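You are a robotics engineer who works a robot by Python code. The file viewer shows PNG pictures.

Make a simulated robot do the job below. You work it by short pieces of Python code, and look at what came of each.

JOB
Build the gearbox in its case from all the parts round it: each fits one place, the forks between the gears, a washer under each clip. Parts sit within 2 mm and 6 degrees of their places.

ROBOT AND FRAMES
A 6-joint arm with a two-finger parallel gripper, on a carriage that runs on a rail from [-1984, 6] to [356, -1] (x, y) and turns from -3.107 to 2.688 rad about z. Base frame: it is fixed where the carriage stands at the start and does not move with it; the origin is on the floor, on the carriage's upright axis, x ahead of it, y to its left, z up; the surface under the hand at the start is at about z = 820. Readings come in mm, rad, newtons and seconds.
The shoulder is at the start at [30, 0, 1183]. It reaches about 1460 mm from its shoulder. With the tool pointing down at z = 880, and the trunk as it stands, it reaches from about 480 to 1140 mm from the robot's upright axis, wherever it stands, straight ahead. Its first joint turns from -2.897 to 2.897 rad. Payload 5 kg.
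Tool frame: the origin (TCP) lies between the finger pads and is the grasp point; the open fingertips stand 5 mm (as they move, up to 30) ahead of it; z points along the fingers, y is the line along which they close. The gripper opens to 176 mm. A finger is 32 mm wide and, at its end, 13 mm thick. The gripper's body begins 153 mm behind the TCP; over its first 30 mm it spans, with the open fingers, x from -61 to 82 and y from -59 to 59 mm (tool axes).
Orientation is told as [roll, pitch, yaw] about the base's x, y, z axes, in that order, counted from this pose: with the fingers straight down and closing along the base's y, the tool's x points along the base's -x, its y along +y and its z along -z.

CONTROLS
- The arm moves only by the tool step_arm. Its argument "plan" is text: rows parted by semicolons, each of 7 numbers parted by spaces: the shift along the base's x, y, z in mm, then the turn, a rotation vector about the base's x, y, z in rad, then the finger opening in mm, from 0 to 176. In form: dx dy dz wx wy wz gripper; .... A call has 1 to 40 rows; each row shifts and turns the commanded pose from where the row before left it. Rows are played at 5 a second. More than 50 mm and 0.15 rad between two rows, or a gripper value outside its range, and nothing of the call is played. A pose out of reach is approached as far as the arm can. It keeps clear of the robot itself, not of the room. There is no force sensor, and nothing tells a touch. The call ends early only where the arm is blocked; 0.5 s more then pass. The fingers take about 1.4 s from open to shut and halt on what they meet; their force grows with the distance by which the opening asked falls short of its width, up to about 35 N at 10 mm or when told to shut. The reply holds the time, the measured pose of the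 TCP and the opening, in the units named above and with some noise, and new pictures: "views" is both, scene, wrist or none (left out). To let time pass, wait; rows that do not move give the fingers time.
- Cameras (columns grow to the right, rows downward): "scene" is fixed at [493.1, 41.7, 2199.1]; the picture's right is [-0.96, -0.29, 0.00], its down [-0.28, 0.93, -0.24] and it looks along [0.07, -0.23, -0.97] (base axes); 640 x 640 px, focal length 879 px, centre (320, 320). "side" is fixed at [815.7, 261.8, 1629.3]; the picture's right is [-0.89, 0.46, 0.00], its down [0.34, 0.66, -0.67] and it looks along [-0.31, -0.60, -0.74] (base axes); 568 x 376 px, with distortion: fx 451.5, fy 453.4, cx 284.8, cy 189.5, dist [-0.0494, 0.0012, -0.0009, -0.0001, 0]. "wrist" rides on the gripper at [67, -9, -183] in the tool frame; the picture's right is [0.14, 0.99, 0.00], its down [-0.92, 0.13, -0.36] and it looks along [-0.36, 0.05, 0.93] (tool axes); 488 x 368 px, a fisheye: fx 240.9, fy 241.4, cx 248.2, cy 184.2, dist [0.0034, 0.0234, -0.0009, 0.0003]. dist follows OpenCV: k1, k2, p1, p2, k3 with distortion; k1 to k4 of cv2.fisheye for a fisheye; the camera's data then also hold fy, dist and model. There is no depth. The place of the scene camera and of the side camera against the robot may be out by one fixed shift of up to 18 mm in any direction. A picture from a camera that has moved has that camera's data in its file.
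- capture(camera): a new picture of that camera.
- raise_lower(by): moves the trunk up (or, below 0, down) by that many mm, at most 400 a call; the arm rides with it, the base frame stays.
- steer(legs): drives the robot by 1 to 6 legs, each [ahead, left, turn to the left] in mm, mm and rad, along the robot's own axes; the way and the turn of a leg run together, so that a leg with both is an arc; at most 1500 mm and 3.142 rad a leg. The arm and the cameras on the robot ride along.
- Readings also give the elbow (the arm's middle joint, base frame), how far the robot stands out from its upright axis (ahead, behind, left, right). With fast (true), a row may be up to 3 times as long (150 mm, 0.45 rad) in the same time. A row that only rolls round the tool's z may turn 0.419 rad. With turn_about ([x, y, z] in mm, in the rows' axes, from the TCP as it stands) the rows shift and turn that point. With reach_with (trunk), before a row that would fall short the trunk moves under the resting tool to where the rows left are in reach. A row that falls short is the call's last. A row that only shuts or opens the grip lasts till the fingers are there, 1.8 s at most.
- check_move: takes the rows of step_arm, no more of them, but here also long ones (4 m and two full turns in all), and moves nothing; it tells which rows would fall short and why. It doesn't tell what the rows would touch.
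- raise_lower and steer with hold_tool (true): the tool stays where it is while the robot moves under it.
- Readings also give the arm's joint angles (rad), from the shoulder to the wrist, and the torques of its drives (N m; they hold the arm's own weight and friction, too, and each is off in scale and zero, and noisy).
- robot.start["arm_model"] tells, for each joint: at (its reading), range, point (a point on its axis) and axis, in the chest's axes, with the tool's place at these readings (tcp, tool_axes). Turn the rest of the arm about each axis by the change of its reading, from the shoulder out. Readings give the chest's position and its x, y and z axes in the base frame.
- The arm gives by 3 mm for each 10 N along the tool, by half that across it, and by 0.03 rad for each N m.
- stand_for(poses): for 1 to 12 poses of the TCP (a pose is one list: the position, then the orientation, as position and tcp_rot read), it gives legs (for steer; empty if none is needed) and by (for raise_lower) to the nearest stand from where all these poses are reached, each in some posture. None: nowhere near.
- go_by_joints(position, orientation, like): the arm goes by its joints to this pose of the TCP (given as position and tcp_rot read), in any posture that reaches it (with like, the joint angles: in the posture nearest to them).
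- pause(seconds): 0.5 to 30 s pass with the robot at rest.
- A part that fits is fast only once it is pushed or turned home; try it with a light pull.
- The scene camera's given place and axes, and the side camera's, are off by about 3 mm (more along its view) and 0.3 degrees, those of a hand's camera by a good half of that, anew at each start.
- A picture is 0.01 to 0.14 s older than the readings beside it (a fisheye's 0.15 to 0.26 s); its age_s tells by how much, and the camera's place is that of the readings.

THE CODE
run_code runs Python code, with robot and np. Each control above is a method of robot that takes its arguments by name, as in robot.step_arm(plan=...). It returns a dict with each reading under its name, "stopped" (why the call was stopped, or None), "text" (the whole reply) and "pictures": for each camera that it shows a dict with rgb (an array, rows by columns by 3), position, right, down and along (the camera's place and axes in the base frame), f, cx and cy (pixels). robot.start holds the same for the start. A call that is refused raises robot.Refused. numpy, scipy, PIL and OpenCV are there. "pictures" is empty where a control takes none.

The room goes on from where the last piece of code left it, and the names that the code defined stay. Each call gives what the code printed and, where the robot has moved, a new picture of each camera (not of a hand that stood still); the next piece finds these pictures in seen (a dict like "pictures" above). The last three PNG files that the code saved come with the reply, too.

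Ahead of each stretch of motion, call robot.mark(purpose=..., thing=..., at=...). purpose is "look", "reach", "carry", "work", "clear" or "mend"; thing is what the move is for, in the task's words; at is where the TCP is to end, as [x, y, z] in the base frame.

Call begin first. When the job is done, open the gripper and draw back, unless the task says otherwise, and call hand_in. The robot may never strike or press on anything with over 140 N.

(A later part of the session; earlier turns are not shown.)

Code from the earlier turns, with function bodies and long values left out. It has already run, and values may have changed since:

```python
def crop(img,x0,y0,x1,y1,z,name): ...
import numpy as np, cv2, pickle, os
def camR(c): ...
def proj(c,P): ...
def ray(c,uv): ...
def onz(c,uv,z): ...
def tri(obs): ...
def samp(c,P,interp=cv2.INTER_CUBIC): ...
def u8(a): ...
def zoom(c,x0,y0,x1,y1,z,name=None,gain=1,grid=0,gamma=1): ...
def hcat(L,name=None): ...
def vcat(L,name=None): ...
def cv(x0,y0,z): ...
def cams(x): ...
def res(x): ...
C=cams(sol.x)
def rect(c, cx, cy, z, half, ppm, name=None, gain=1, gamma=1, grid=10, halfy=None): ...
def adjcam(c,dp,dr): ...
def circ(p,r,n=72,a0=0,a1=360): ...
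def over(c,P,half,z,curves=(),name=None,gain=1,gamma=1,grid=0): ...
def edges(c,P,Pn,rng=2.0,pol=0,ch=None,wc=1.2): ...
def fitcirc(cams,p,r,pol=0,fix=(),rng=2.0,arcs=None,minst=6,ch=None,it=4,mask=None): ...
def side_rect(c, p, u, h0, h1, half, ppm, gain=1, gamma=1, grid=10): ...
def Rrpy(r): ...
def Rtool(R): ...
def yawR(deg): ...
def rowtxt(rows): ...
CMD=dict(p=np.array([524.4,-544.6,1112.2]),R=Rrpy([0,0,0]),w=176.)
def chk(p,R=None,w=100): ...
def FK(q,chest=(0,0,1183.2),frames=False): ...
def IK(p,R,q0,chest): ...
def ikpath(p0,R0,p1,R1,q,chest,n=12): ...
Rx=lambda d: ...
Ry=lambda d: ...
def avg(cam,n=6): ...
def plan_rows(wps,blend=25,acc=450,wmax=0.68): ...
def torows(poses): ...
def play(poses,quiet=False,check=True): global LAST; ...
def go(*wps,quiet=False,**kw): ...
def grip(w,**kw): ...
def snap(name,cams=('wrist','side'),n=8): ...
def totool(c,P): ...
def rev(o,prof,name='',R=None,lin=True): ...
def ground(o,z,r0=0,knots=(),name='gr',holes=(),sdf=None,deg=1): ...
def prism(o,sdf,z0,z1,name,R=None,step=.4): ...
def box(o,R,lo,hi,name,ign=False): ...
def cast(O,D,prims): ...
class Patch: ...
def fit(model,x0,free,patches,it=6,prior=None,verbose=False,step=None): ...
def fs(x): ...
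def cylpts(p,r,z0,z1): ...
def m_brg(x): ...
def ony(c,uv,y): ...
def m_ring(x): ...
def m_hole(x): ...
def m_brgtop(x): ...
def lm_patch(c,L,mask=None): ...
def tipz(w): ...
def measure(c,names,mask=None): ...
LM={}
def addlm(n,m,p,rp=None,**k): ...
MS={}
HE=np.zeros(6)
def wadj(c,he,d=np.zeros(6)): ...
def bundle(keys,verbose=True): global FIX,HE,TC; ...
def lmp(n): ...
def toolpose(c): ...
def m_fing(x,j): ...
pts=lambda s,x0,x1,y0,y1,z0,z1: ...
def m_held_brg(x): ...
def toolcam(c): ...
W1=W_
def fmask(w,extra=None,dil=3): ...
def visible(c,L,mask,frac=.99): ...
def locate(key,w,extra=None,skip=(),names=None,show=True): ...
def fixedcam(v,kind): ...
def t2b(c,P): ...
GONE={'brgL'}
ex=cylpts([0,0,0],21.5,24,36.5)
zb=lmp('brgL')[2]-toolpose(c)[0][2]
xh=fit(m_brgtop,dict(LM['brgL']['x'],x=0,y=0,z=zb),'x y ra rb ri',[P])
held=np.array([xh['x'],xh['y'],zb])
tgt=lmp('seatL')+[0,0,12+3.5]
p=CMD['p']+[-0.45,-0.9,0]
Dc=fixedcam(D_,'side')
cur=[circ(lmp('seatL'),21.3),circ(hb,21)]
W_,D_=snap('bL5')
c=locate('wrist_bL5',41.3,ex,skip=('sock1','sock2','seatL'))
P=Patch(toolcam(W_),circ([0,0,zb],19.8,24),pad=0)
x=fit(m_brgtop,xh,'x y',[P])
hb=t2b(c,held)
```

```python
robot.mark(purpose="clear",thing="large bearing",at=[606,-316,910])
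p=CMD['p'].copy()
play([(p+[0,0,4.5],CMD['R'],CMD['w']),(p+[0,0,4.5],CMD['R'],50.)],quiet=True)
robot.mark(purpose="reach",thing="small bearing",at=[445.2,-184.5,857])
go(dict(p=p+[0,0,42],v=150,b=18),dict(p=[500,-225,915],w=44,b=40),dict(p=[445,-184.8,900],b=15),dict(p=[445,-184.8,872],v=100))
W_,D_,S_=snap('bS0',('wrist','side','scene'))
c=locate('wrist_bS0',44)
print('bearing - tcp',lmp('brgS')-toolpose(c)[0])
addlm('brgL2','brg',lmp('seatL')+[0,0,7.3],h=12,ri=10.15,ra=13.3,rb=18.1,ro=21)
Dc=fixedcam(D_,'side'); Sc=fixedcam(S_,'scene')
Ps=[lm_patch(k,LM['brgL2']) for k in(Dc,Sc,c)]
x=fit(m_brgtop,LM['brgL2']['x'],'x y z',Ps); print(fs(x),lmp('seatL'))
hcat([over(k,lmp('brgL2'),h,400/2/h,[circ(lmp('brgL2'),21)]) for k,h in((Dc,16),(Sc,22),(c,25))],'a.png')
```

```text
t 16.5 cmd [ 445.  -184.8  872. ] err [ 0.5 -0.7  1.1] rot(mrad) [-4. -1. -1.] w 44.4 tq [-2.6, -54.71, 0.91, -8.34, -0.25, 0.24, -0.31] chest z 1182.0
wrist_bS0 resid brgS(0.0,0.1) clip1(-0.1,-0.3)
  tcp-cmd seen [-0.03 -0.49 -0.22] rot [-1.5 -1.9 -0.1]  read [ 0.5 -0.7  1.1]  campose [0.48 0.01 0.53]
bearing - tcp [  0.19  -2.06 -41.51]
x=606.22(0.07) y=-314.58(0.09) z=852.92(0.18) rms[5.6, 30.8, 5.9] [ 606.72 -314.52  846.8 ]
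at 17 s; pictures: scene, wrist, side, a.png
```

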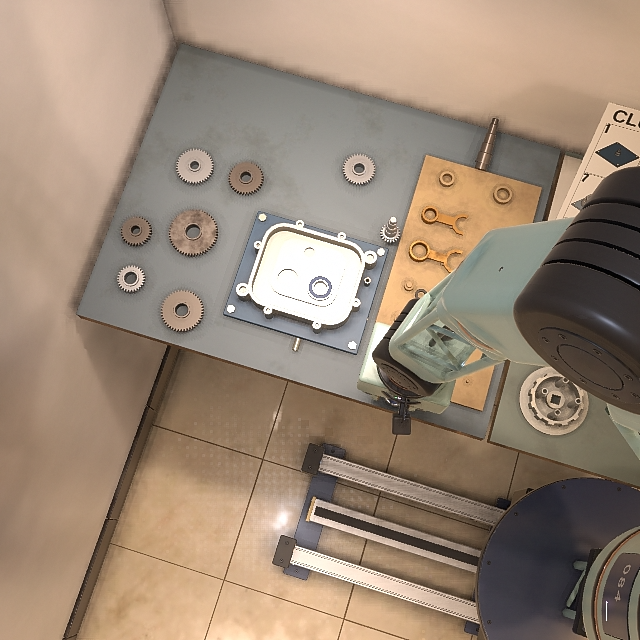

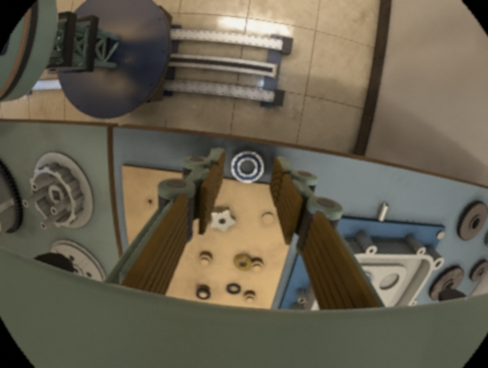

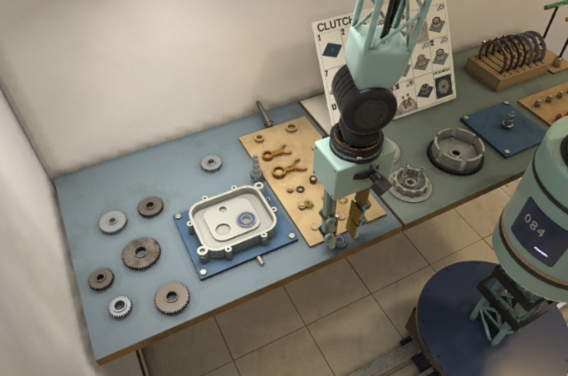

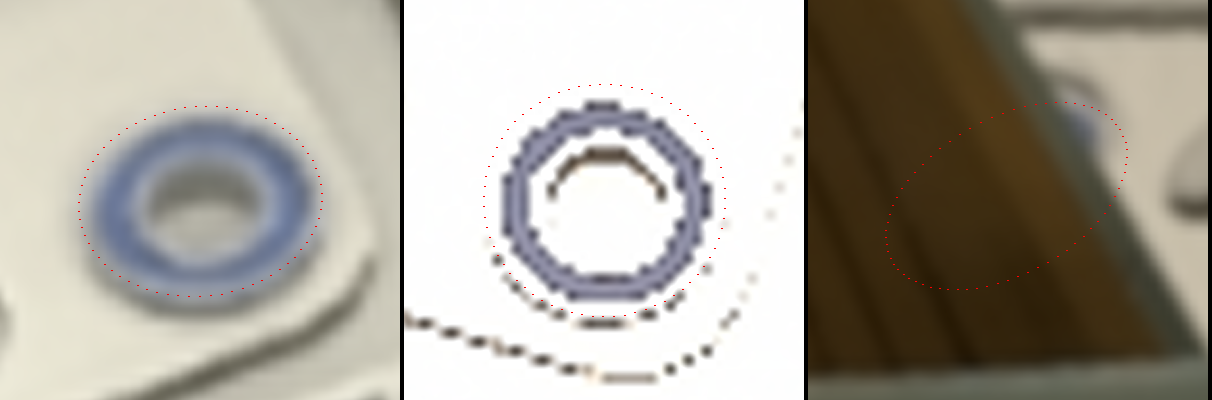

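```python
x=fit(m_brgtop,LM['brgL2']['x'],'x y z',Ps[:2]); print(fs(x)); LM['brgL2']['x'].update(x=x['x'],y=x['y'],z=x['z'])
go(dict(p=CMD['p']+[-.5,0,-14.7],v=60)); grip(22)
W1,=snap('bS1',('wrist',)); ex=cylpts([2,0,0],17,26,36)
c=locate('wrist_bS1',31.5,ex,skip=('brgS','brgL2')); zb=lmp('brgS')[2]-toolpose(c)[0][2]; GONE.add('brgS')
P=Patch(toolcam(W1),circ([-2.5,.8,zb],15,24),pad=0); xh=fit(m_brgtop,dict(LM['brgS']['x'],x=-2.5,y=.8,z=zb),'x y ra rb ri',[P]); print('held',zb,fs(xh))
P.show(8).save('a.png')
```

```text
x=606.31(0.07) y=-314.40(0.11) z=853.16(0.21) rms[5.6, 30.1]
t 17.4 cmd [ 444.5 -184.8  857.3] err [ 3.8 -1.7  0.5] rot(mrad) [-4. -1. -1.] w 44.4 tq [-2.0, -52.84, -0.28, -6.28, -0.26, 0.14, -0.09] chest z 1182.0
t 18.1 cmd [ 444.5 -184.8  857.3] err [ 3.8 -1.7  0.5] rot(mrad) [-4. -1. -1.] w 31.6 tq [-2.79, -54.24, -1.42, -5.35, 0.26, 0.02, -0.05] chest z 1182.0
wrist_bS1 resid clip1(-0.1,0.1) s4(0.7,-0.3)
  tcp-cmd seen [ 1.14 -0.37  0.23] rot [-4.2  0.7 -1.6]  read [ 3.8 -1.7  0.5]  campose [0.86 0.5  0.21]
held -27.262295524784236 x=-0.40(0.09) y=0.78(0.09) ra=10.68(0.21) rb=11.99(0.20) ri=8.43(0.26) rms[14.7]
at 18 s; pictures: scene, wrist, side, a.png
```

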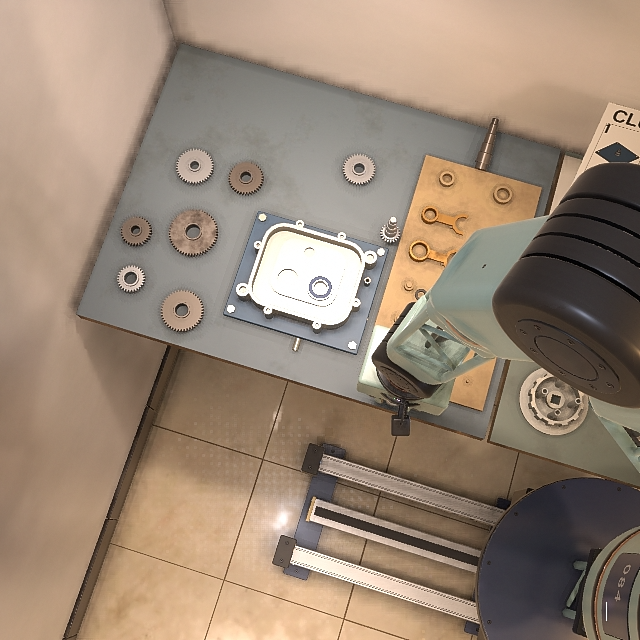

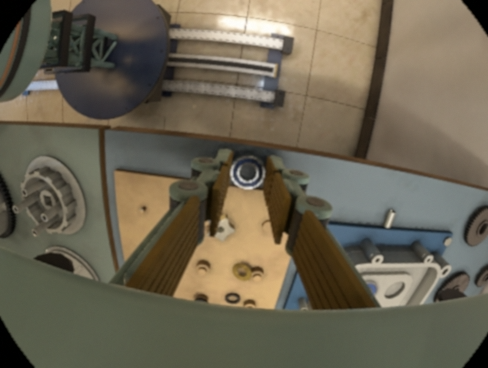

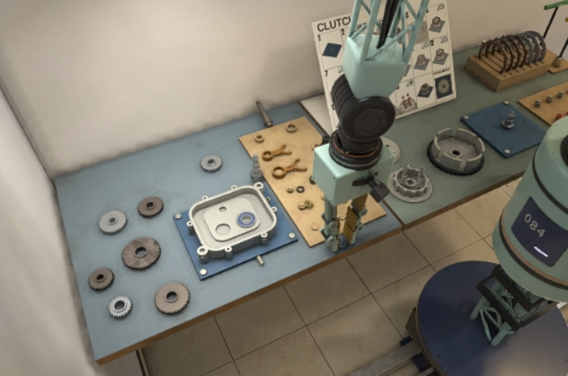

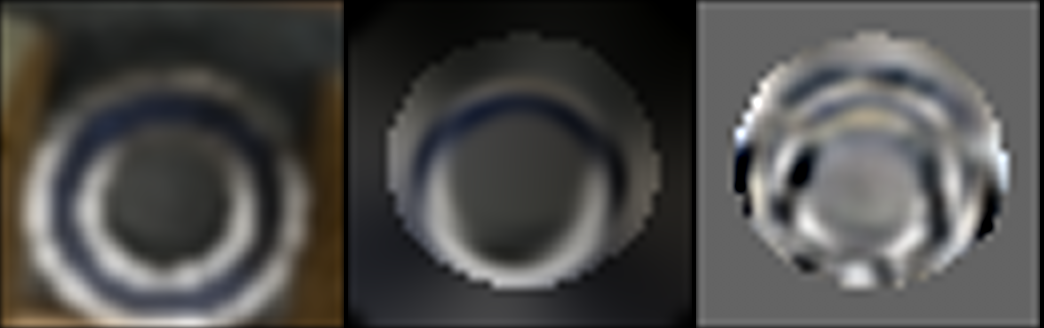

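```python
def fitheld(v,model,x0,free,r,pad=0,zlo=None,mask=None,show=None):
    x=dict(x0)
    for k in range(3):
        p=[x['x'],x['y'],x['z']]; P=Patch(toolcam(v),circ(p,r,24) if zlo is None else cylpts(p,r,zlo,p[2]),pad=pad,mask=mask)
        x1=fit(model,x,free,[P]); d=np.hypot(x1['x']-x['x'],x1['y']-x['y']); x=x1
        if d<.5: break
    if show: P.show(6).save(show)
    return x
xh=fitheld(W1,m_brgtop,dict(LM['brgS']['x'],x=2,y=.8,z=zb),'x y',15); print(fs(xh)); held=np.array([xh['x'],xh['y'],zb])
tgt=lmp('seatS')+[-.3,0,9+3.5]; p=tgt-held
robot.mark(purpose="carry",thing="small bearing",at=list(p-[0,0,8]))
go(dict(p=CMD['p']+[0,0,35],v=150,b=17),dict(p=[520,-225,915],R=yawR(-62),b=40),dict(p=[p[0],p[1],912],R=yawR(0),b=12),dict(p=p,v=60))
W_,D_=snap('bS2'); c=locate('wrist_bS2',31.6,ex,skip=('sock1','sock2','seatL','seatS'))
x=fitheld(W_,m_brgtop,xh,'x y',15); print('held',fs(x))
hb=t2b(c,held); print('bearing - seat',hb-lmp('seatS'))
Dc=fixedcam(D_,'side'); cur=[circ(lmp('seatS'),16.3),circ(hb,16),circ(lmp('brgL2'),18.1)]
hcat([over(c,hb+[-20,0,0],60,6,cur),over(Dc,hb,22,10,cur)],'a.png')
```

```text
x=2.65(0.03) y=0.74(0.02) rms[8.5]
t 21.9 cmd [ 657.87 -315.63  886.56] err [0.9 0.3 1.7] rot(mrad) [-3. -3. -4.] w 31.6 tq [-4.55, -66.83, 0.14, -14.48, -0.36, 0.31, 0.1] chest z 1182.0
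wrist_bS2 resid B(0.2,0.1) D(0.1,0.3) boss1(-1.5,-2.1) s1(-0.3,0.5) s2(-0.2,-0.2) s3(-0.1,-0.5) s4(0.2,-0.0) g5(0.0,0.2) brgL2(0.0,-0.0)
  tcp-cmd seen [ 0.77 -0.52 -0.18] rot [-5.7 -1.6 -3.2]  read [0.93 0.33 1.74]  campose [ 0.94  1.39 -0.87]
held x=2.82(0.02) y=0.82(0.03) rms[6.9]
bearing - seat [ 0.51 -0.68 12.32]
at 22 s; pictures: scene, wrist, side, a.png
```

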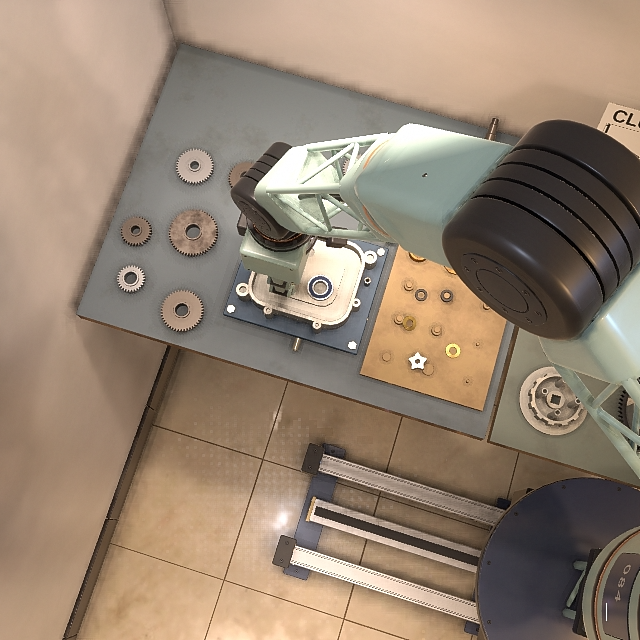

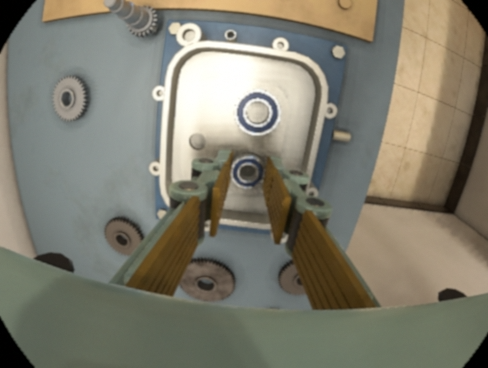

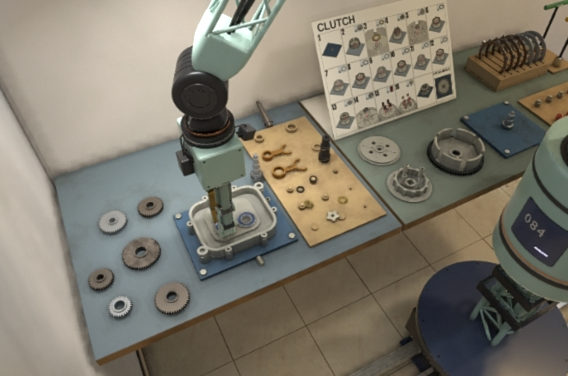

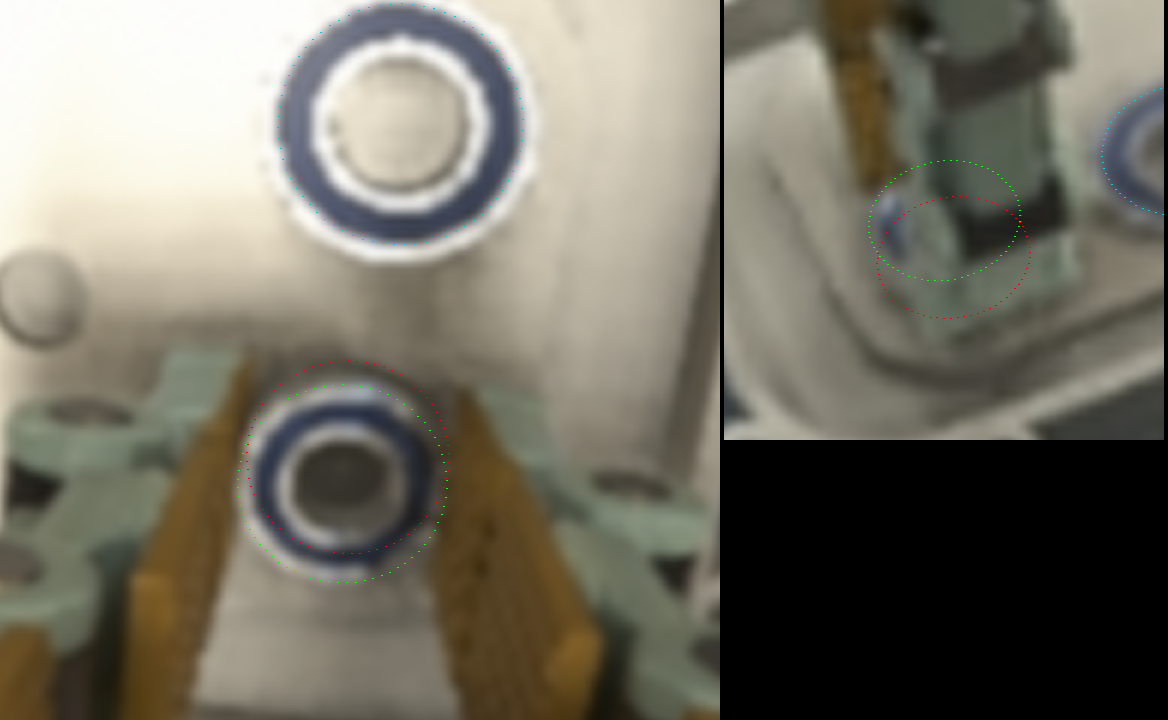

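```python
def fz(r,r0):
    """upward force on the tool from the change of the shoulder and elbow torques"""
    P,RR,F=FK(r['joint angles'],r['chest position'],True)
    J=np.array([np.cross(F[i][1],P-F[i][0])[2]/1e3 for i in(1,3)]); d=(np.array(r['joint torques'])-r0['joint torques'])[[1,3]]
    return float(-(J@d)/(J@J))
r0=LAST; p=CMD['p']+[-.95,.5,0]
r=go(dict(p=p+[0,0,-1],v=20),dict(p=p+[0,0,-6.5],v=12)); f=fz(r,r0); print('force',f)
if f<4.5:
    robot.mark(purpose="work",thing="small bearing",at=list(p-[0,0,9]))
    r=go(dict(p=p+[0,0,-11.8],v=12)); print('force',fz(r,r0))
W_,D_=snap('bS3'); c=locate('wrist_bS3',31.6,ex,skip=('sock1','sock2','seatL','seatS'))
x=fitheld(W_,m_brgtop,xh,'x y',15); print('held',fs(x))
hb=t2b(c,held); print('bearing - seat',hb-lmp('seatS'))
```

```text
t 23.0 cmd [ 656.92 -315.13  880.06] err [ 1.  -0.5  0.7] rot(mrad) [-3. -3. -4.] w 31.6 tq [-2.81, -67.15, 1.43, -13.05, -0.09, 0.2, -0.27] chest z 1182.0
force 0.21586801583947385
t 23.8 cmd [ 656.92 -315.13  874.76] err [ 1.7 -0.2  4.5] rot(mrad) [-1. -4. -2.] w 31.6 tq [-2.97, -58.84, 2.39, -13.03, -0.01, -0.39, 0.13] chest z 1182.2
force 9.57309024824658
wrist_bS3 resid B(-0.2,-0.1) D(-0.2,0.4) boss1(0.2,-0.2) s1(-0.3,0.5) s2(-0.1,-0.2) s3(-0.3,-0.4) s4(0.3,0.0) g5(-0.0,0.1) brgL2(0.0,0.0)
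  tcp-cmd seen [ 1.02 -0.13  4.64] rot [-1.8 -3.2 -1.3]  read [ 1.68 -0.17  4.54]  campose [1.54 0.47 5.01]
held x=2.78(0.03) y=0.80(0.03) rms[7.1]
bearing - seat [-0.14  0.31  5.35]
at 24 s; pictures: scene, wrist, side
```

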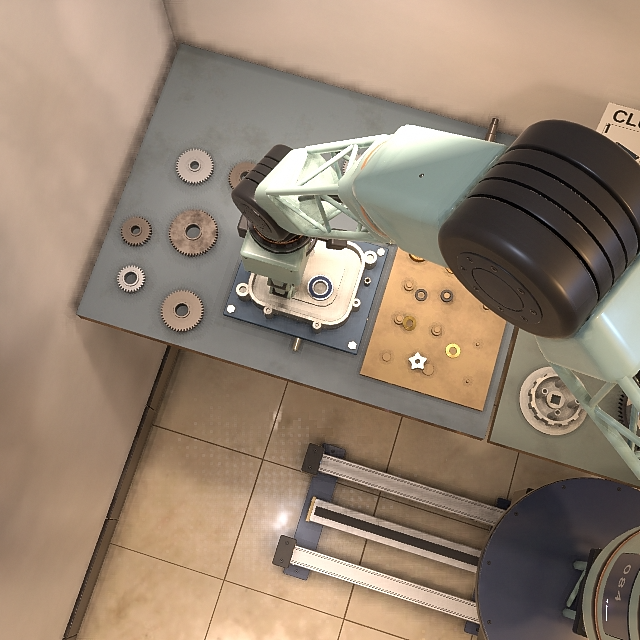

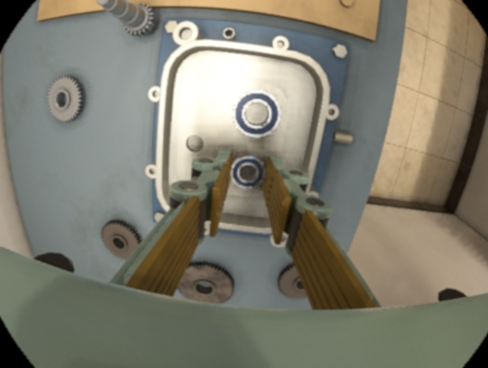

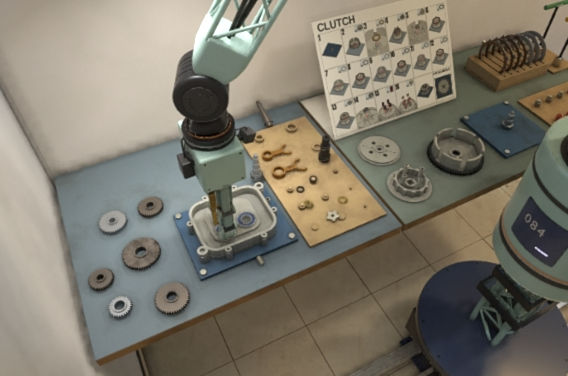

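```python
bundle(list(MS),verbose=False)
CS,CD,CW=C['scene0'],C['side0'],C['wrist0']
print('HE',HE*[1,1,1,1e3,1e3,1e3]); print({n:np.round(lmp(n),1).tolist() for n in LM})
def m_in(x):
    o=[x['x'],x['y'],x['z']]
    pr=[(0,x['h6']),(x['r5'],x['h6']),(x['r5'],x['h5']),(x['r4'],x['h5']),(x['r4'],x['h4']),(x['r3'],x['h4']),(x['r3'],x['h3']),(x['r2'],x['h3']),(x['r2'],x['h2']),(13.1,x['h2']),(x['rp'],x['h2']),(x['rp'],x['h1']),(x['r0'],x['h1']),(x['r0'],0)]
    return rev(o,pr,'s')+ground(o,x['z'],0,[(8,6),(16,6)],deg=2)
xi=dict(x=525.3,y=-437,z=821,h1=12,h2=22,h3=42,h4=58,h5=74,h6=85,r0=7.5,rp=15.5,r2=10,r3=8.5,r4=7,r5=5)
def ptsof(x,prof): return np.concatenate([circ([x['x'],x['y'],x['z']+h],r,20) for r,h in prof])
cs=[CS,CD,C['wrist_bS2'],C['wrist_bL3'],CW,C['wrist1']]
hcat([over(c,[525,-437,860],h,380/2/h,[circ([525.3,-437,821+h_],r) for r,h_ in((5,85),(7,74),(8.5,58),(10,42),(16.5,22))]) for c,h in((CS,20),(CD,20),(C['wrist_bS2'],38))],'a.png')
hcat([over(c,[350,-416,865],h,440/2/h,gamma=.5) for c,h in((CS,20),(C['wrist_bL2'],28),(C['wrist_bL3'],34))],'b.png')
hcat([over(c,[426,-248,835],h,400/2/h,gamma=1.5) for c,h in((CS,14),(C['wrist_bL2'],16),(C['wrist_bL3'],17))],'c.png')
```

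```text
HE [ 0.46  0.43 -0.16 -0.8   1.01  0.29]
{'brgL': [357.8, -215.6, 838.8], 'brgS': [444.8, -186.5, 830.4], 'wash1': [377.0, -281.4, 828.8], 'clip1': [449.4, -354.8, 829.4], 'sock1': [461.1, -558.2, 837.0], 'sock2': [366.5, -557.5, 837.0], 'A': [733.4, -406.2, 834.4], 'B': [531.2, -405.0, 834.4], 'C': [734.3, -243.5, 834.4], 'D': [531.6, -242.6, 834.4], 'boss1': [543.9, -381.7, 862.8], 'boss2': [720.8, -272.4, 862.8], 's1': [667.1, -402.4, 862.8], 's2': [597.0, -401.9, 862.8], 's3': [544.5, -303.6, 862.8], 's4': [592.7, -252.0, 862.8], 's5': [672.8, -252.1, 862.8], 's6': [720.3, -349.6, 862.8], 'seatS': [660.6, -314.4, 846.7], 'seatL': [606.4, -314.0, 846.7], 'seatD': [640.5, -366.1, 846.8], 'g1': [834.2, -349.3, 833.9], 'g2': [808.4, -219.1, 833.9], 'g3': [869.2, -459.9, 833.9], 'g4': [781.3, -465.4, 833.9], 'g5': [605.6, -534.2, 833.9], 'g6': [924.7, -324.6, 833.9], 'g7': [904.5, -245.3, 833.9], 'brgL2': [606.0, -313.9, 853.4]}
at 24 s; pictures: a.png, b.png, c.png
```

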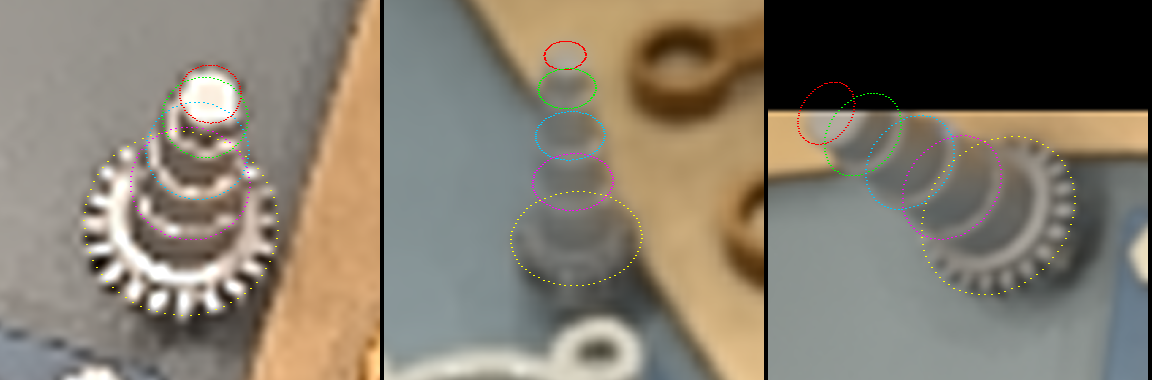

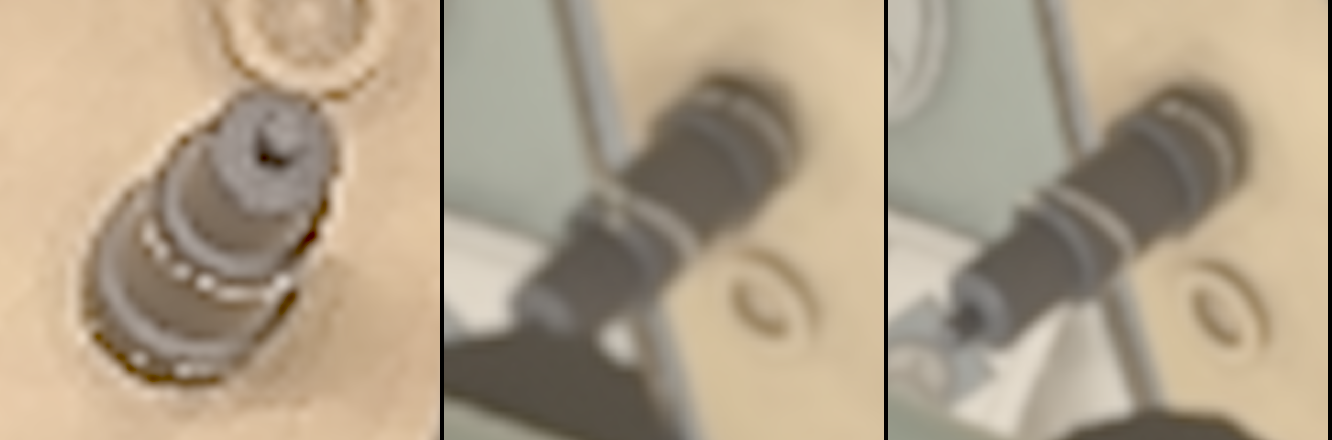

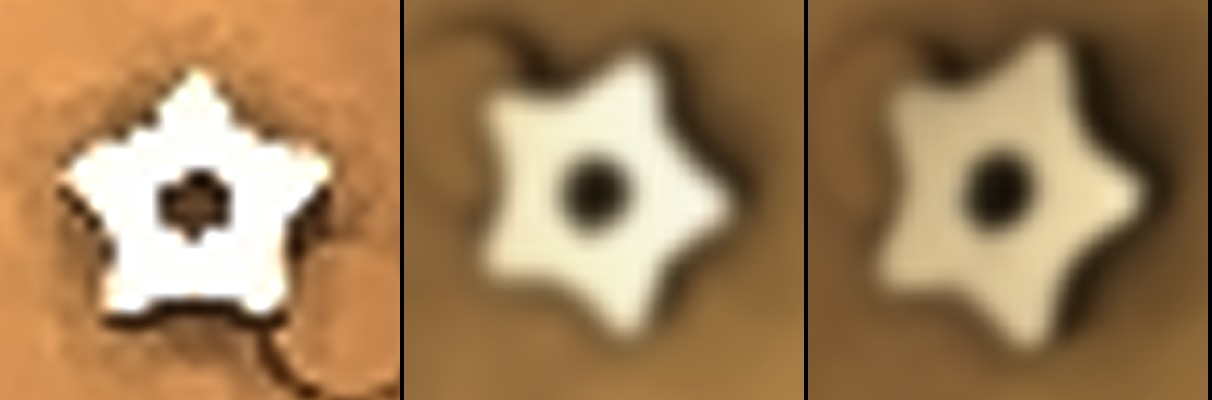

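```python
xi=dict(x=525,y=-436.5,z=821,h1=11,h2=21,h3=41,h4=57,h5=73,h6=83,r0=7.5,rp=15.8,r2=10,r3=8.5,r4=7,r5=5)
pp=ptsof(xi,[(15,13),(16,21),(5,83)])
Ps=[Patch(c,pp,pad=1) for c in(CS,CD,C['wrist_bS2'],C['wrist_bS3'])]
xi=fit(m_in,xi,'x y h2 h3 h4 h5 h6 r2 r3 r4 r5',Ps,it=8,step=dict(h2=.6,h3=.6,h4=.6,h5=.6,h6=.6)); print(fs(xi))
def m_drum(x):
    o=[x['x'],x['y'],x['z']]
    pr=[(0,x['h5']),(x['r5'],x['h5']),(x['r5'],x['h4']),(x['r4'],x['h4']),(x['r4'],x['h3']),(x['r3'],x['h3']),(x['r3'],x['h2']),(x['r2'],x['h2']),(x['r2'],x['h1']),(x['r0'],x['h1']),(x['r0'],0)]
    return rev(o,pr,'s')+ground(o,x['z'],0,[(8,6),(14,6)],deg=2)
xd=dict(x=349.8,y=-415.5,z=827,h1=6,h2=24,h3=54,h4=78,h5=86,r0=8,r2=15,r3=13,r4=10,r5=3)
pp=ptsof(xd,[(14,0),(15,24),(10,78),(3,86)])
Pd=[Patch(c,pp,pad=1,mask=m) for c,m in((CS,None),(CD,None),(C['wrist_bL3'],None),(C['wrist_bL4'],None),(CW,None),(C['wrist1'],None))]
xd=fit(m_drum,xd,'x y h1 h2 h3 h4 h5 r2 r3 r4 r5',Pd,it=10,step=dict(h1=.8,h2=.8,h3=.8,h4=.8,h5=.8)); print(fs(xd))
vcat([hcat([P.show(5,gamma=.6) for P in Ps[:2]]),hcat([P.show(5,gamma=.5) for P in Pd[:2]]),Pd[2].show(5,gamma=.5)],'a.png')
```

```text
x=524.76(0.07) y=-437.44(0.11) h2=25.67(0.26) h3=40.54(0.24) h4=56.63(0.22) h5=72.65(0.22) h6=81.75(0.24) r2=10.18(0.10) r3=8.30(0.10) r4=7.04(0.10) r5=5.02(0.11) rms[40.3, 7.0, 9.2, 8.9]
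x=349.43(0.05) y=-414.52(0.04) h1=4.93(0.28) h2=22.39(0.29) h3=53.92(0.17) h4=76.63(0.12) h5=86.48(0.29) r2=14.67(0.08) r3=12.17(0.07) r4=8.69(0.06) r5=3.35(0.11) rms[19.4, 11.7, 13.6, 13.5, 3.8, 4.4]
at 24 s; pictures: a.png
```

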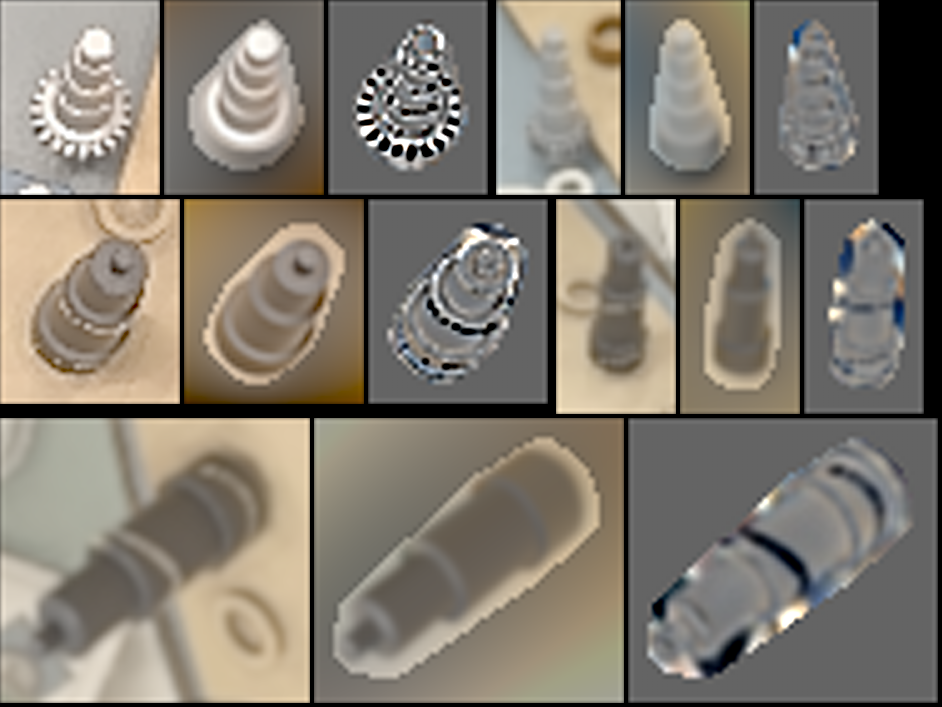

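```python
def release(up,w):
    p=CMD['p'].copy(); L=[(p+[0,0,up],CMD['R'],CMD['w'])] if up else []
    return play(L+[(p+[0,0,up],CMD['R'],float(w))],quiet=True)
robot.mark(purpose="clear",thing="small bearing",at=[657,-315,915])
release(4.3,40); p=CMD['p'].copy()
robot.mark(purpose="reach",thing="input shaft with pinion",at=[524.8,-438.2,894])
go(dict(p=p+[0,0,45],v=150,b=22),dict(p=[524.8,-438.2,958],b=14),dict(p=[524.8,-438.2,925],v=100))
W_,D_,S_=snap('in0',('wrist','side','scene'))
GONE.add('brgS'); c=locate('wrist_in0',40,cylpts([0,0,0],17,20,100),skip=('B',))
Dc=fixedcam(D_,'side'); Sc=fixedcam(S_,'scene')
addlm('brgS2','brg',lmp('seatS')+[0,0,4.5],h=9,ri=7.6,ra=10.2,rb=13.6,ro=16)
Ps=[lm_patch(k,LM['brgS2']) for k in(Dc,Sc)]
x=fit(m_brgtop,LM['brgS2']['x'],'x y z',Ps); print('brgS2',fs(x),lmp('seatS')); LM['brgS2']['x'].update(x=x['x'],y=x['y'],z=x['z'])
pp=ptsof(xi,[(15,13),(16,21),(5,83)])
P=Patch(c,pp,pad=1,mask=fmask(40)); x=fit(m_in,xi,'x y',[P]); print(fs(x), np.array([x['x'],x['y'],x['z']])-toolpose(c)[0])
hcat([zoom(W_,200,120,300,220,6),over(Dc,lmp('brgS2'),25,12,[circ(lmp('brgS2'),16)])],'a.png')
```

```text
t 27.0 cmd [ 524.8 -438.2  925. ] err [2.6 0.5 1.6] rot(mrad) [ 0. -3.  2.] w 39.4 tq [-3.89, -62.06, 0.15, -15.35, -0.01, 0.16, -0.06] chest z 1182.0
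wrist_in0 resid wash1(0.4,-0.5) clip1(0.0,-0.8) sock1(-0.0,0.3) A(0.8,0.2) D(-0.0,0.3) s1(0.0,0.2) s3(-0.1,-0.1) s4(0.2,0.1)
  tcp-cmd seen [1.67 0.27 1.42] rot [ 0.1  0.1 -2.2]  read [2.6 0.5 1.6]  campose [2.62 0.18 0.49]
brgS2 x=660.43(0.08) y=-313.79(0.13) z=853.26(0.29) rms[7.0, 32.3] [ 660.56 -314.41  846.73]
x=525.76(0.07) y=-436.33(0.07) rms[12.1] [  -0.71    1.59 -105.42]
at 27 s; pictures: scene, wrist, side, a.png
```

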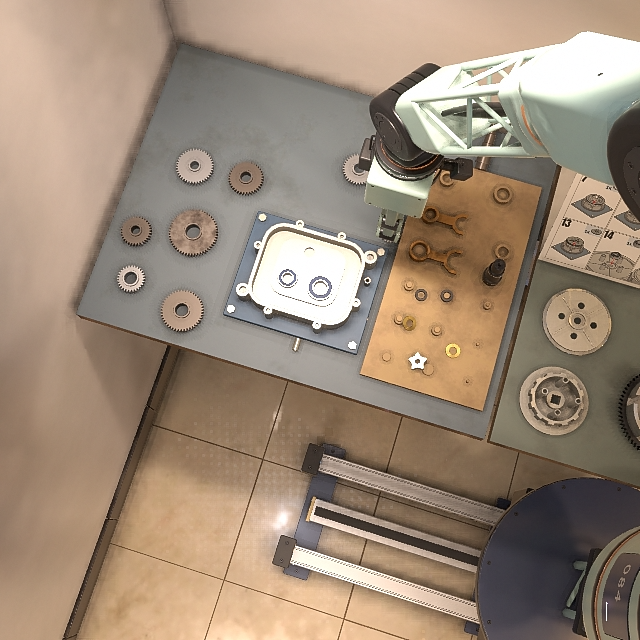

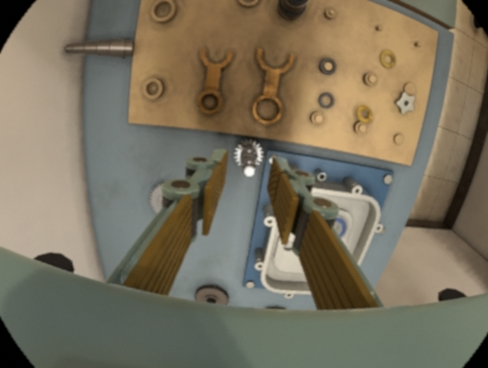

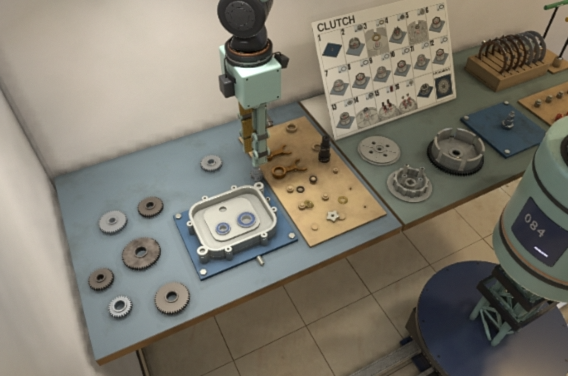

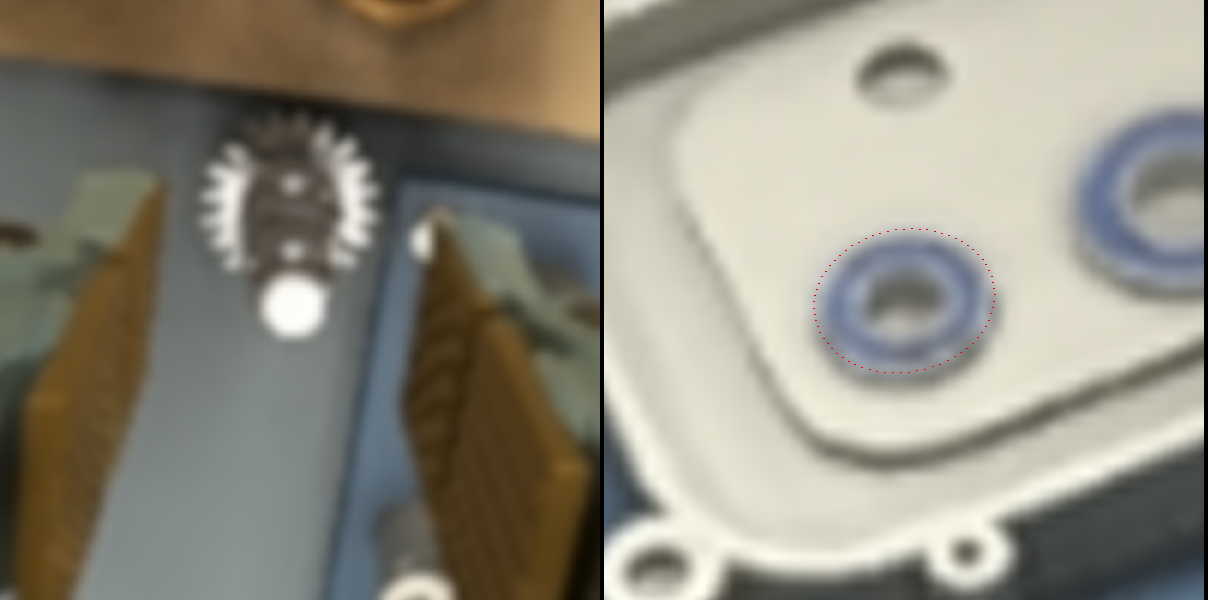

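```python
def m_brg2(x):
    o=[x['x'],x['y'],x['z']]
    return rev(o,[(0,-x['d']),(x['ri'],-x['d']),(x['ri'],0),(x['ra'],0),(x['rb'],0),(x['ro'],0),(x['ro'],-x['h'])],'b')+ground(o,x['z']-x['h'],x['ro'],[(x['ro'],3),(x['ro'],8)])
for n,h,d,cs in(('brgS',9,9,[CD,C['wrist_bL3'],C['wrist_bL2'],C['wrist_bL0'],C['wrist_bL1']]),('brgL',12,12,[CD,C['wrist_bL0'],CS]),('brgS2',5.5,10,[Dc]),('brgL2',7,12,[Dc,C['wrist_bS2']])):
    x=dict(LM[n]['x'],h=h,d=d); Ps=[Patch(k,cylpts(lmp(n),x['ro'],x['z']-h,x['z']),pad=2) for k in cs]
    x=fit(m_brg2,x,'x y h d'+(' z' if len(cs)>1 else ''),Ps,it=8); print(n,fs(x))
    if n=='brgS': vcat([P.show(6) for P in Ps[:3]],'a.png')
    if n=='brgS2': Ps[0].show(12).save('b.png')
```

```text
brgS x=444.828(0.013) y=-186.568(0.013) h=13.66(0.44) d=11.15(0.60) z=830.44(0.03) rms[15.1, 7.3, 7.2, 10.7, 10.2]
brgL x=357.744(0.015) y=-215.93(0.03) h=17.62(1.00) d=11.72(1.05) z=837.92(0.11) rms[9.3, 7.9, 32.8]
brgS2 x=660.50(0.10) y=-313.83(0.12) h=5.96(0.33) d=13.12(0.64) rms[5.9]
brgL2 x=605.98(0.02) y=-313.79(0.02) h=4.53(0.40) d=11.23(0.50) z=852.20(0.13) rms[8.7, 11.5]
at 27 s; pictures: a.png, b.png
```

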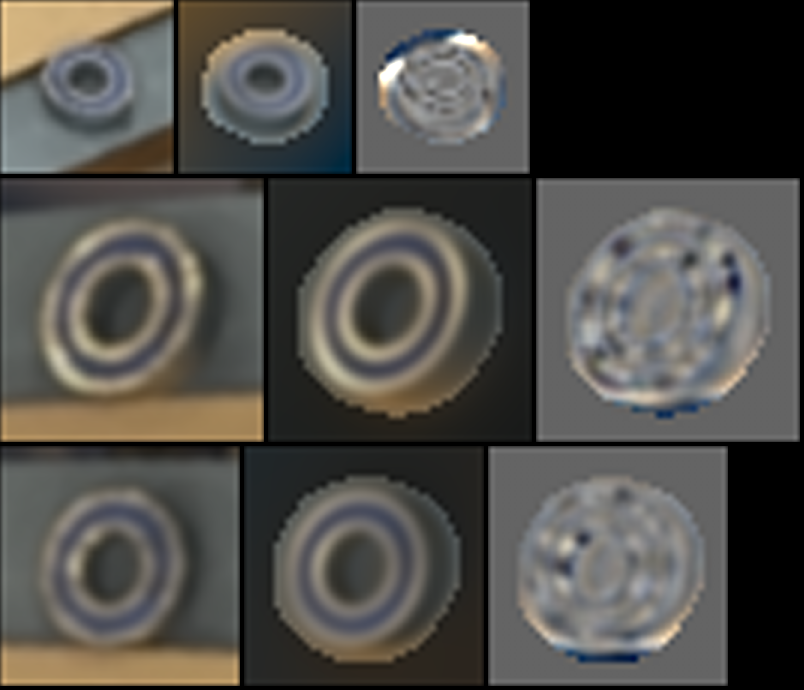

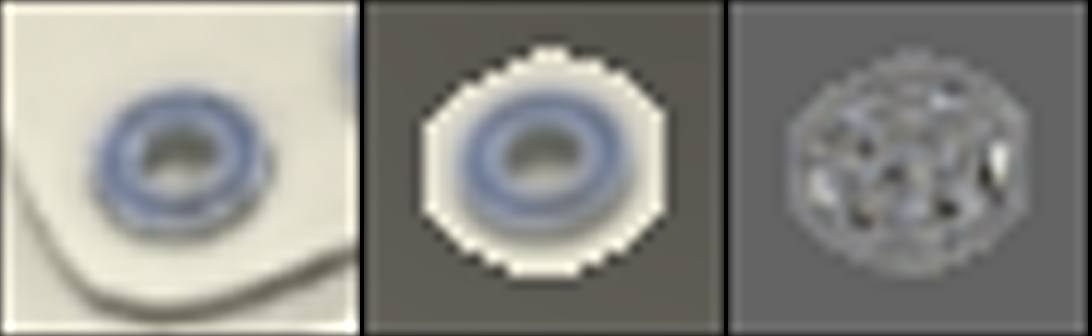

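```python
xh=fitheld(W1,m_brgtop,xh,'x y',15); YC=xh['y']; print('finger centre',YC)
P=Patch(c,circ([525.3,-436.8,902.8],5,20),pad=2); xt=fit(m_ring,dict(x=525.3,y=-436.8,z=902.8,ri=0,ro=5,h=9),'x y ro',[P]); print(fs(xt))
d=np.array([xt['x'],xt['y'],0])-toolpose(c)[0]; print(d)
go(dict(p=[CMD['p'][0]+d[0]+.5,CMD['p'][1]+d[1]-YC,893.5],v=80)); grip(7)
W1,D_=snap('in1'); ex=cylpts([0,0,0],17,-12,75)
c=locate('wrist_in1',16.5,ex,skip=('B',)); print(toolpose(c)[0])
hcat([zoom(W1,200,120,300,220,6),over(fixedcam(D_,'side'),[525,-437,860],30,10)],'a.png')
```

```text
finger centre 0.5953861271789727
x=525.92(0.04) y=-436.28(0.03) ro=4.78(0.03) rms[8.8]
[  -0.55    1.64 -926.42]
t 27.9 cmd [ 524.75 -437.15  893.5 ] err [ 1.8 -0.2  2.5] rot(mrad) [ 0. -3. -0.] w 39.4 tq [-3.29, -62.7, -0.28, -12.82, -0.06, 0.05, 0.1] chest z 1182.0
t 28.7 cmd [ 524.75 -437.15  893.5 ] err [ 2.  -0.2  2.5] rot(mrad) [ 0. -5. -0.] w 16.8 tq [-2.0, -62.41, -0.01, -13.17, 0.28, 0.28, -0.22] chest z 1182.0
wrist_in1 resid wash1(0.3,-1.0) clip1(-0.2,0.0) sock1(0.1,0.1) A(0.5,-0.1) D(0.1,0.5) s1(0.3,-0.0) s3(-0.1,-0.5) s4(0.4,-0.2)
  tcp-cmd seen [1.67 0.92 0.47] rot [-0.5 -0.6 -1.9]  read [ 1.95 -0.25  2.5 ]  campose [0.75 0.47 0.71]
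[ 526.42 -436.23  893.97]
at 29 s; pictures: scene, wrist, side, a.png
```

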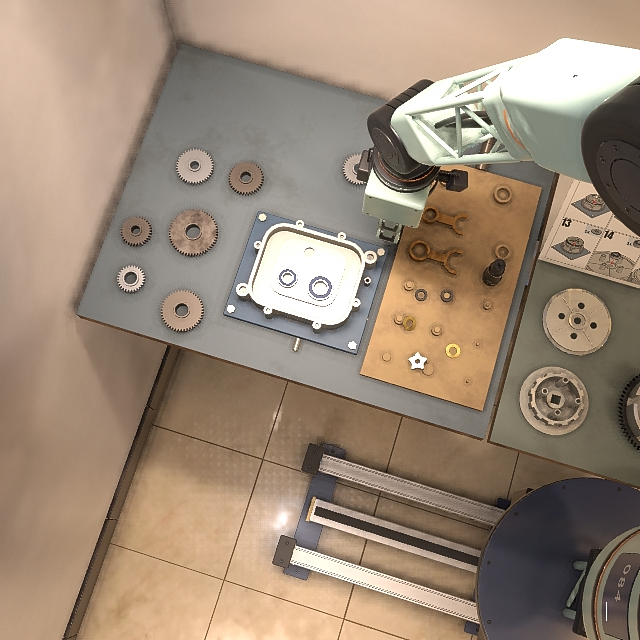

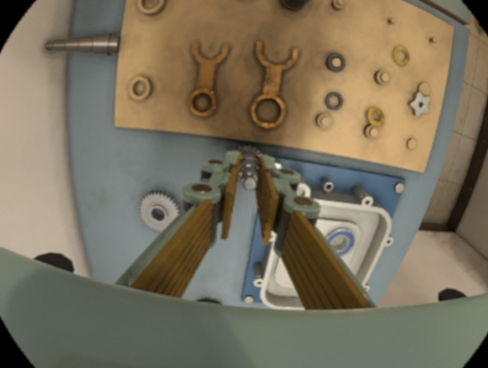

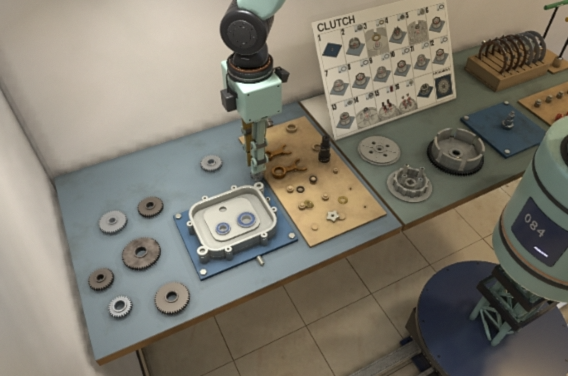

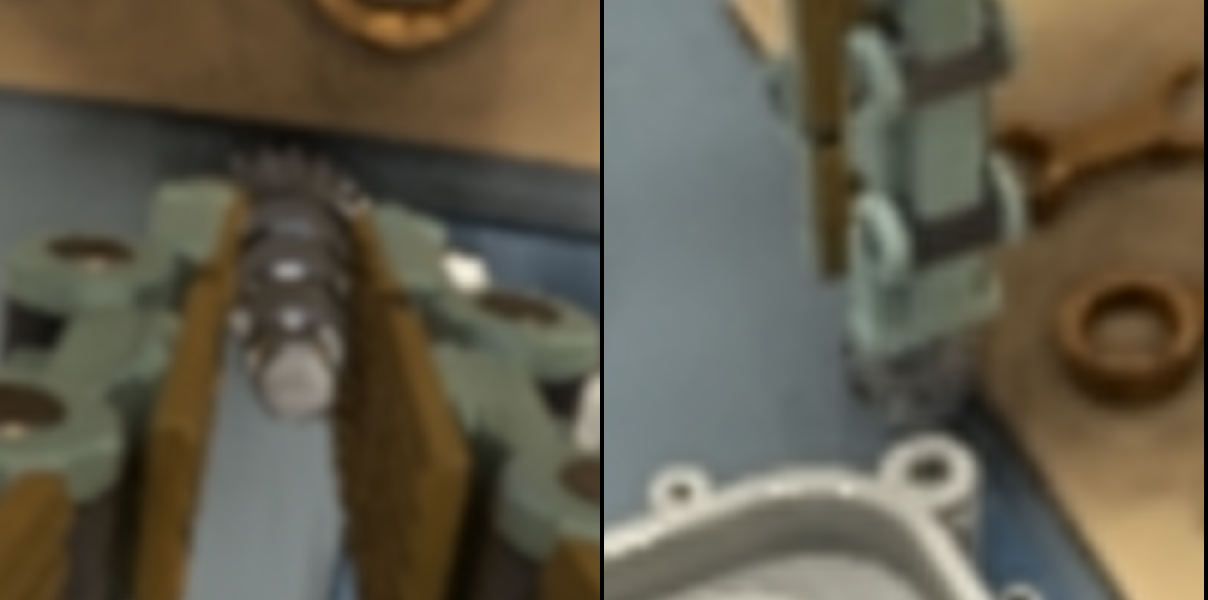

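```python
def m_top(x):
    o=[x['x'],x['y'],x['z']]
    return rev(o,[(0,0),(x['ro'],0),(x['ro'],-x['h']),(x['r2'],-x['h']),(x['r2'],-x['h']-16)],'b')+ground(o,x['z']-60,0,[],deg=2)
x=dict(x=525.3,y=-436.3,z=904.5,ro=5,h=10,r2=7)
Ps=[Patch(k,circ([525.3,-436.3,904.5],5,20),pad=2) for k in(C['wrist_in0'],C['wrist_in1'],CS,CD,CW,C['wrist1'])]
for P in Ps:
    y=fit(m_top,x,'x y',[P]); print(fs(y))
x=fit(m_top,x,'x y z',Ps[:4]); print('joint',fs(x))
x2=dict(xi,x=x['x'],y=x['y'],z=821+2)
pp=ptsof(x2,[(15,13),(16,21),(5,83)])
Ps=[Patch(k,pp,pad=1) for k in(CS,CD,C['wrist_bS2'],C['wrist_bS3'])]
x2=fit(m_in,x2,'h2 h3 h4 h5 h6',Ps,it=8,step=dict(h2=.6,h3=.6,h4=.6,h5=.6,h6=.6)); print(fs(x2))
```

```text
x=525.29(0.06) y=-436.31(0.06) rms[6.3]
x=525.07(0.13) y=-434.96(0.11) rms[6.5]
x=524.79(0.13) y=-436.48(0.13) rms[19.9]
x=525.54(0.52) y=-437.10(0.56) rms[8.6]
x=524.49(0.34) y=-435.98(0.48) rms[12.2]
x=525.98(0.28) y=-436.36(0.24) rms[6.6]
joint x=525.08(0.08) y=-436.27(0.05) z=904.99(0.21) rms[6.5, 8.9, 18.6, 8.5]
h2=25.84(0.10) h3=40.38(0.11) h4=56.31(0.10) h5=72.15(0.10) h6=81.22(0.11) rms[42.6, 7.0, 9.3, 9.1]
at 29 s; pictures: none, as the robot has not moved
```

```python
LM['brgS2']['x'].update(x=lmp('brgL2')[0]+54.4,y=lmp('brgL2')[1]-.05,z=853.1); LM['brgL2']['x']['z']=853.1
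GONE|={'seatL','seatS'}
held=np.array([-1.35,.7,-74.2]); p=lmp('brgS2')+[0,0,3.5]-held-[.8,0,0]
robot.mark(purpose="carry",thing="input shaft with pinion",at=list(p-[0,0,14]))
go(dict(p=[CMD['p'][0],CMD['p'][1],958],v=150,b=20),dict(p=[p[0],p[1],958],b=14),dict(p=p,v=60))
W_,D_=snap('in2'); c=locate('wrist_in2',16.8,ex,skip=('brgS2',))
hb=t2b(c,held); print('foot - bore',hb-lmp('brgS2'))
Dc=fixedcam(D_,'side'); cur=[circ(lmp('brgS2'),13.6),circ(hb,7.5),circ(hb+[0,0,22],16.5),circ(hb+[0,0,85.2],5)]
hcat([over(c,hb+[0,0,20],40,8,cur),over(Dc,hb+[0,0,15],22,14,cur)],'a.png')
```

```text
t 31.8 cmd [ 660.92 -314.62  930.8 ] err [ 2.4 -0.3  1.5] rot(mrad) [ 0. -5. -0.] w 16.3 tq [-1.72, -66.64, -0.6, -16.76, 0.09, 0.27, -0.18] chest z 1182.0
wrist_in2 resid B(0.5,-0.1) D(-0.1,0.1) boss1(0.0,0.1) s1(-0.0,-0.1) s2(0.0,-0.1) s3(-0.2,-0.0) s4(-0.2,0.1) seatD(1.4,-0.9) g4(-0.0,0.1) g5(-0.2,0.1) g7(0.0,0.0) brgL2(-0.0,-0.1)
  tcp-cmd seen [ 1.61 -0.04 -0.11] rot [-1.7 -1.2 -0.7]  read [ 2.38 -0.28  1.5 ]  campose [ 0.96 -0.11 -0.47]
foot - bore [ 0.89 -0.16  3.38]
at 32 s; pictures: scene, wrist, side, a.png
```

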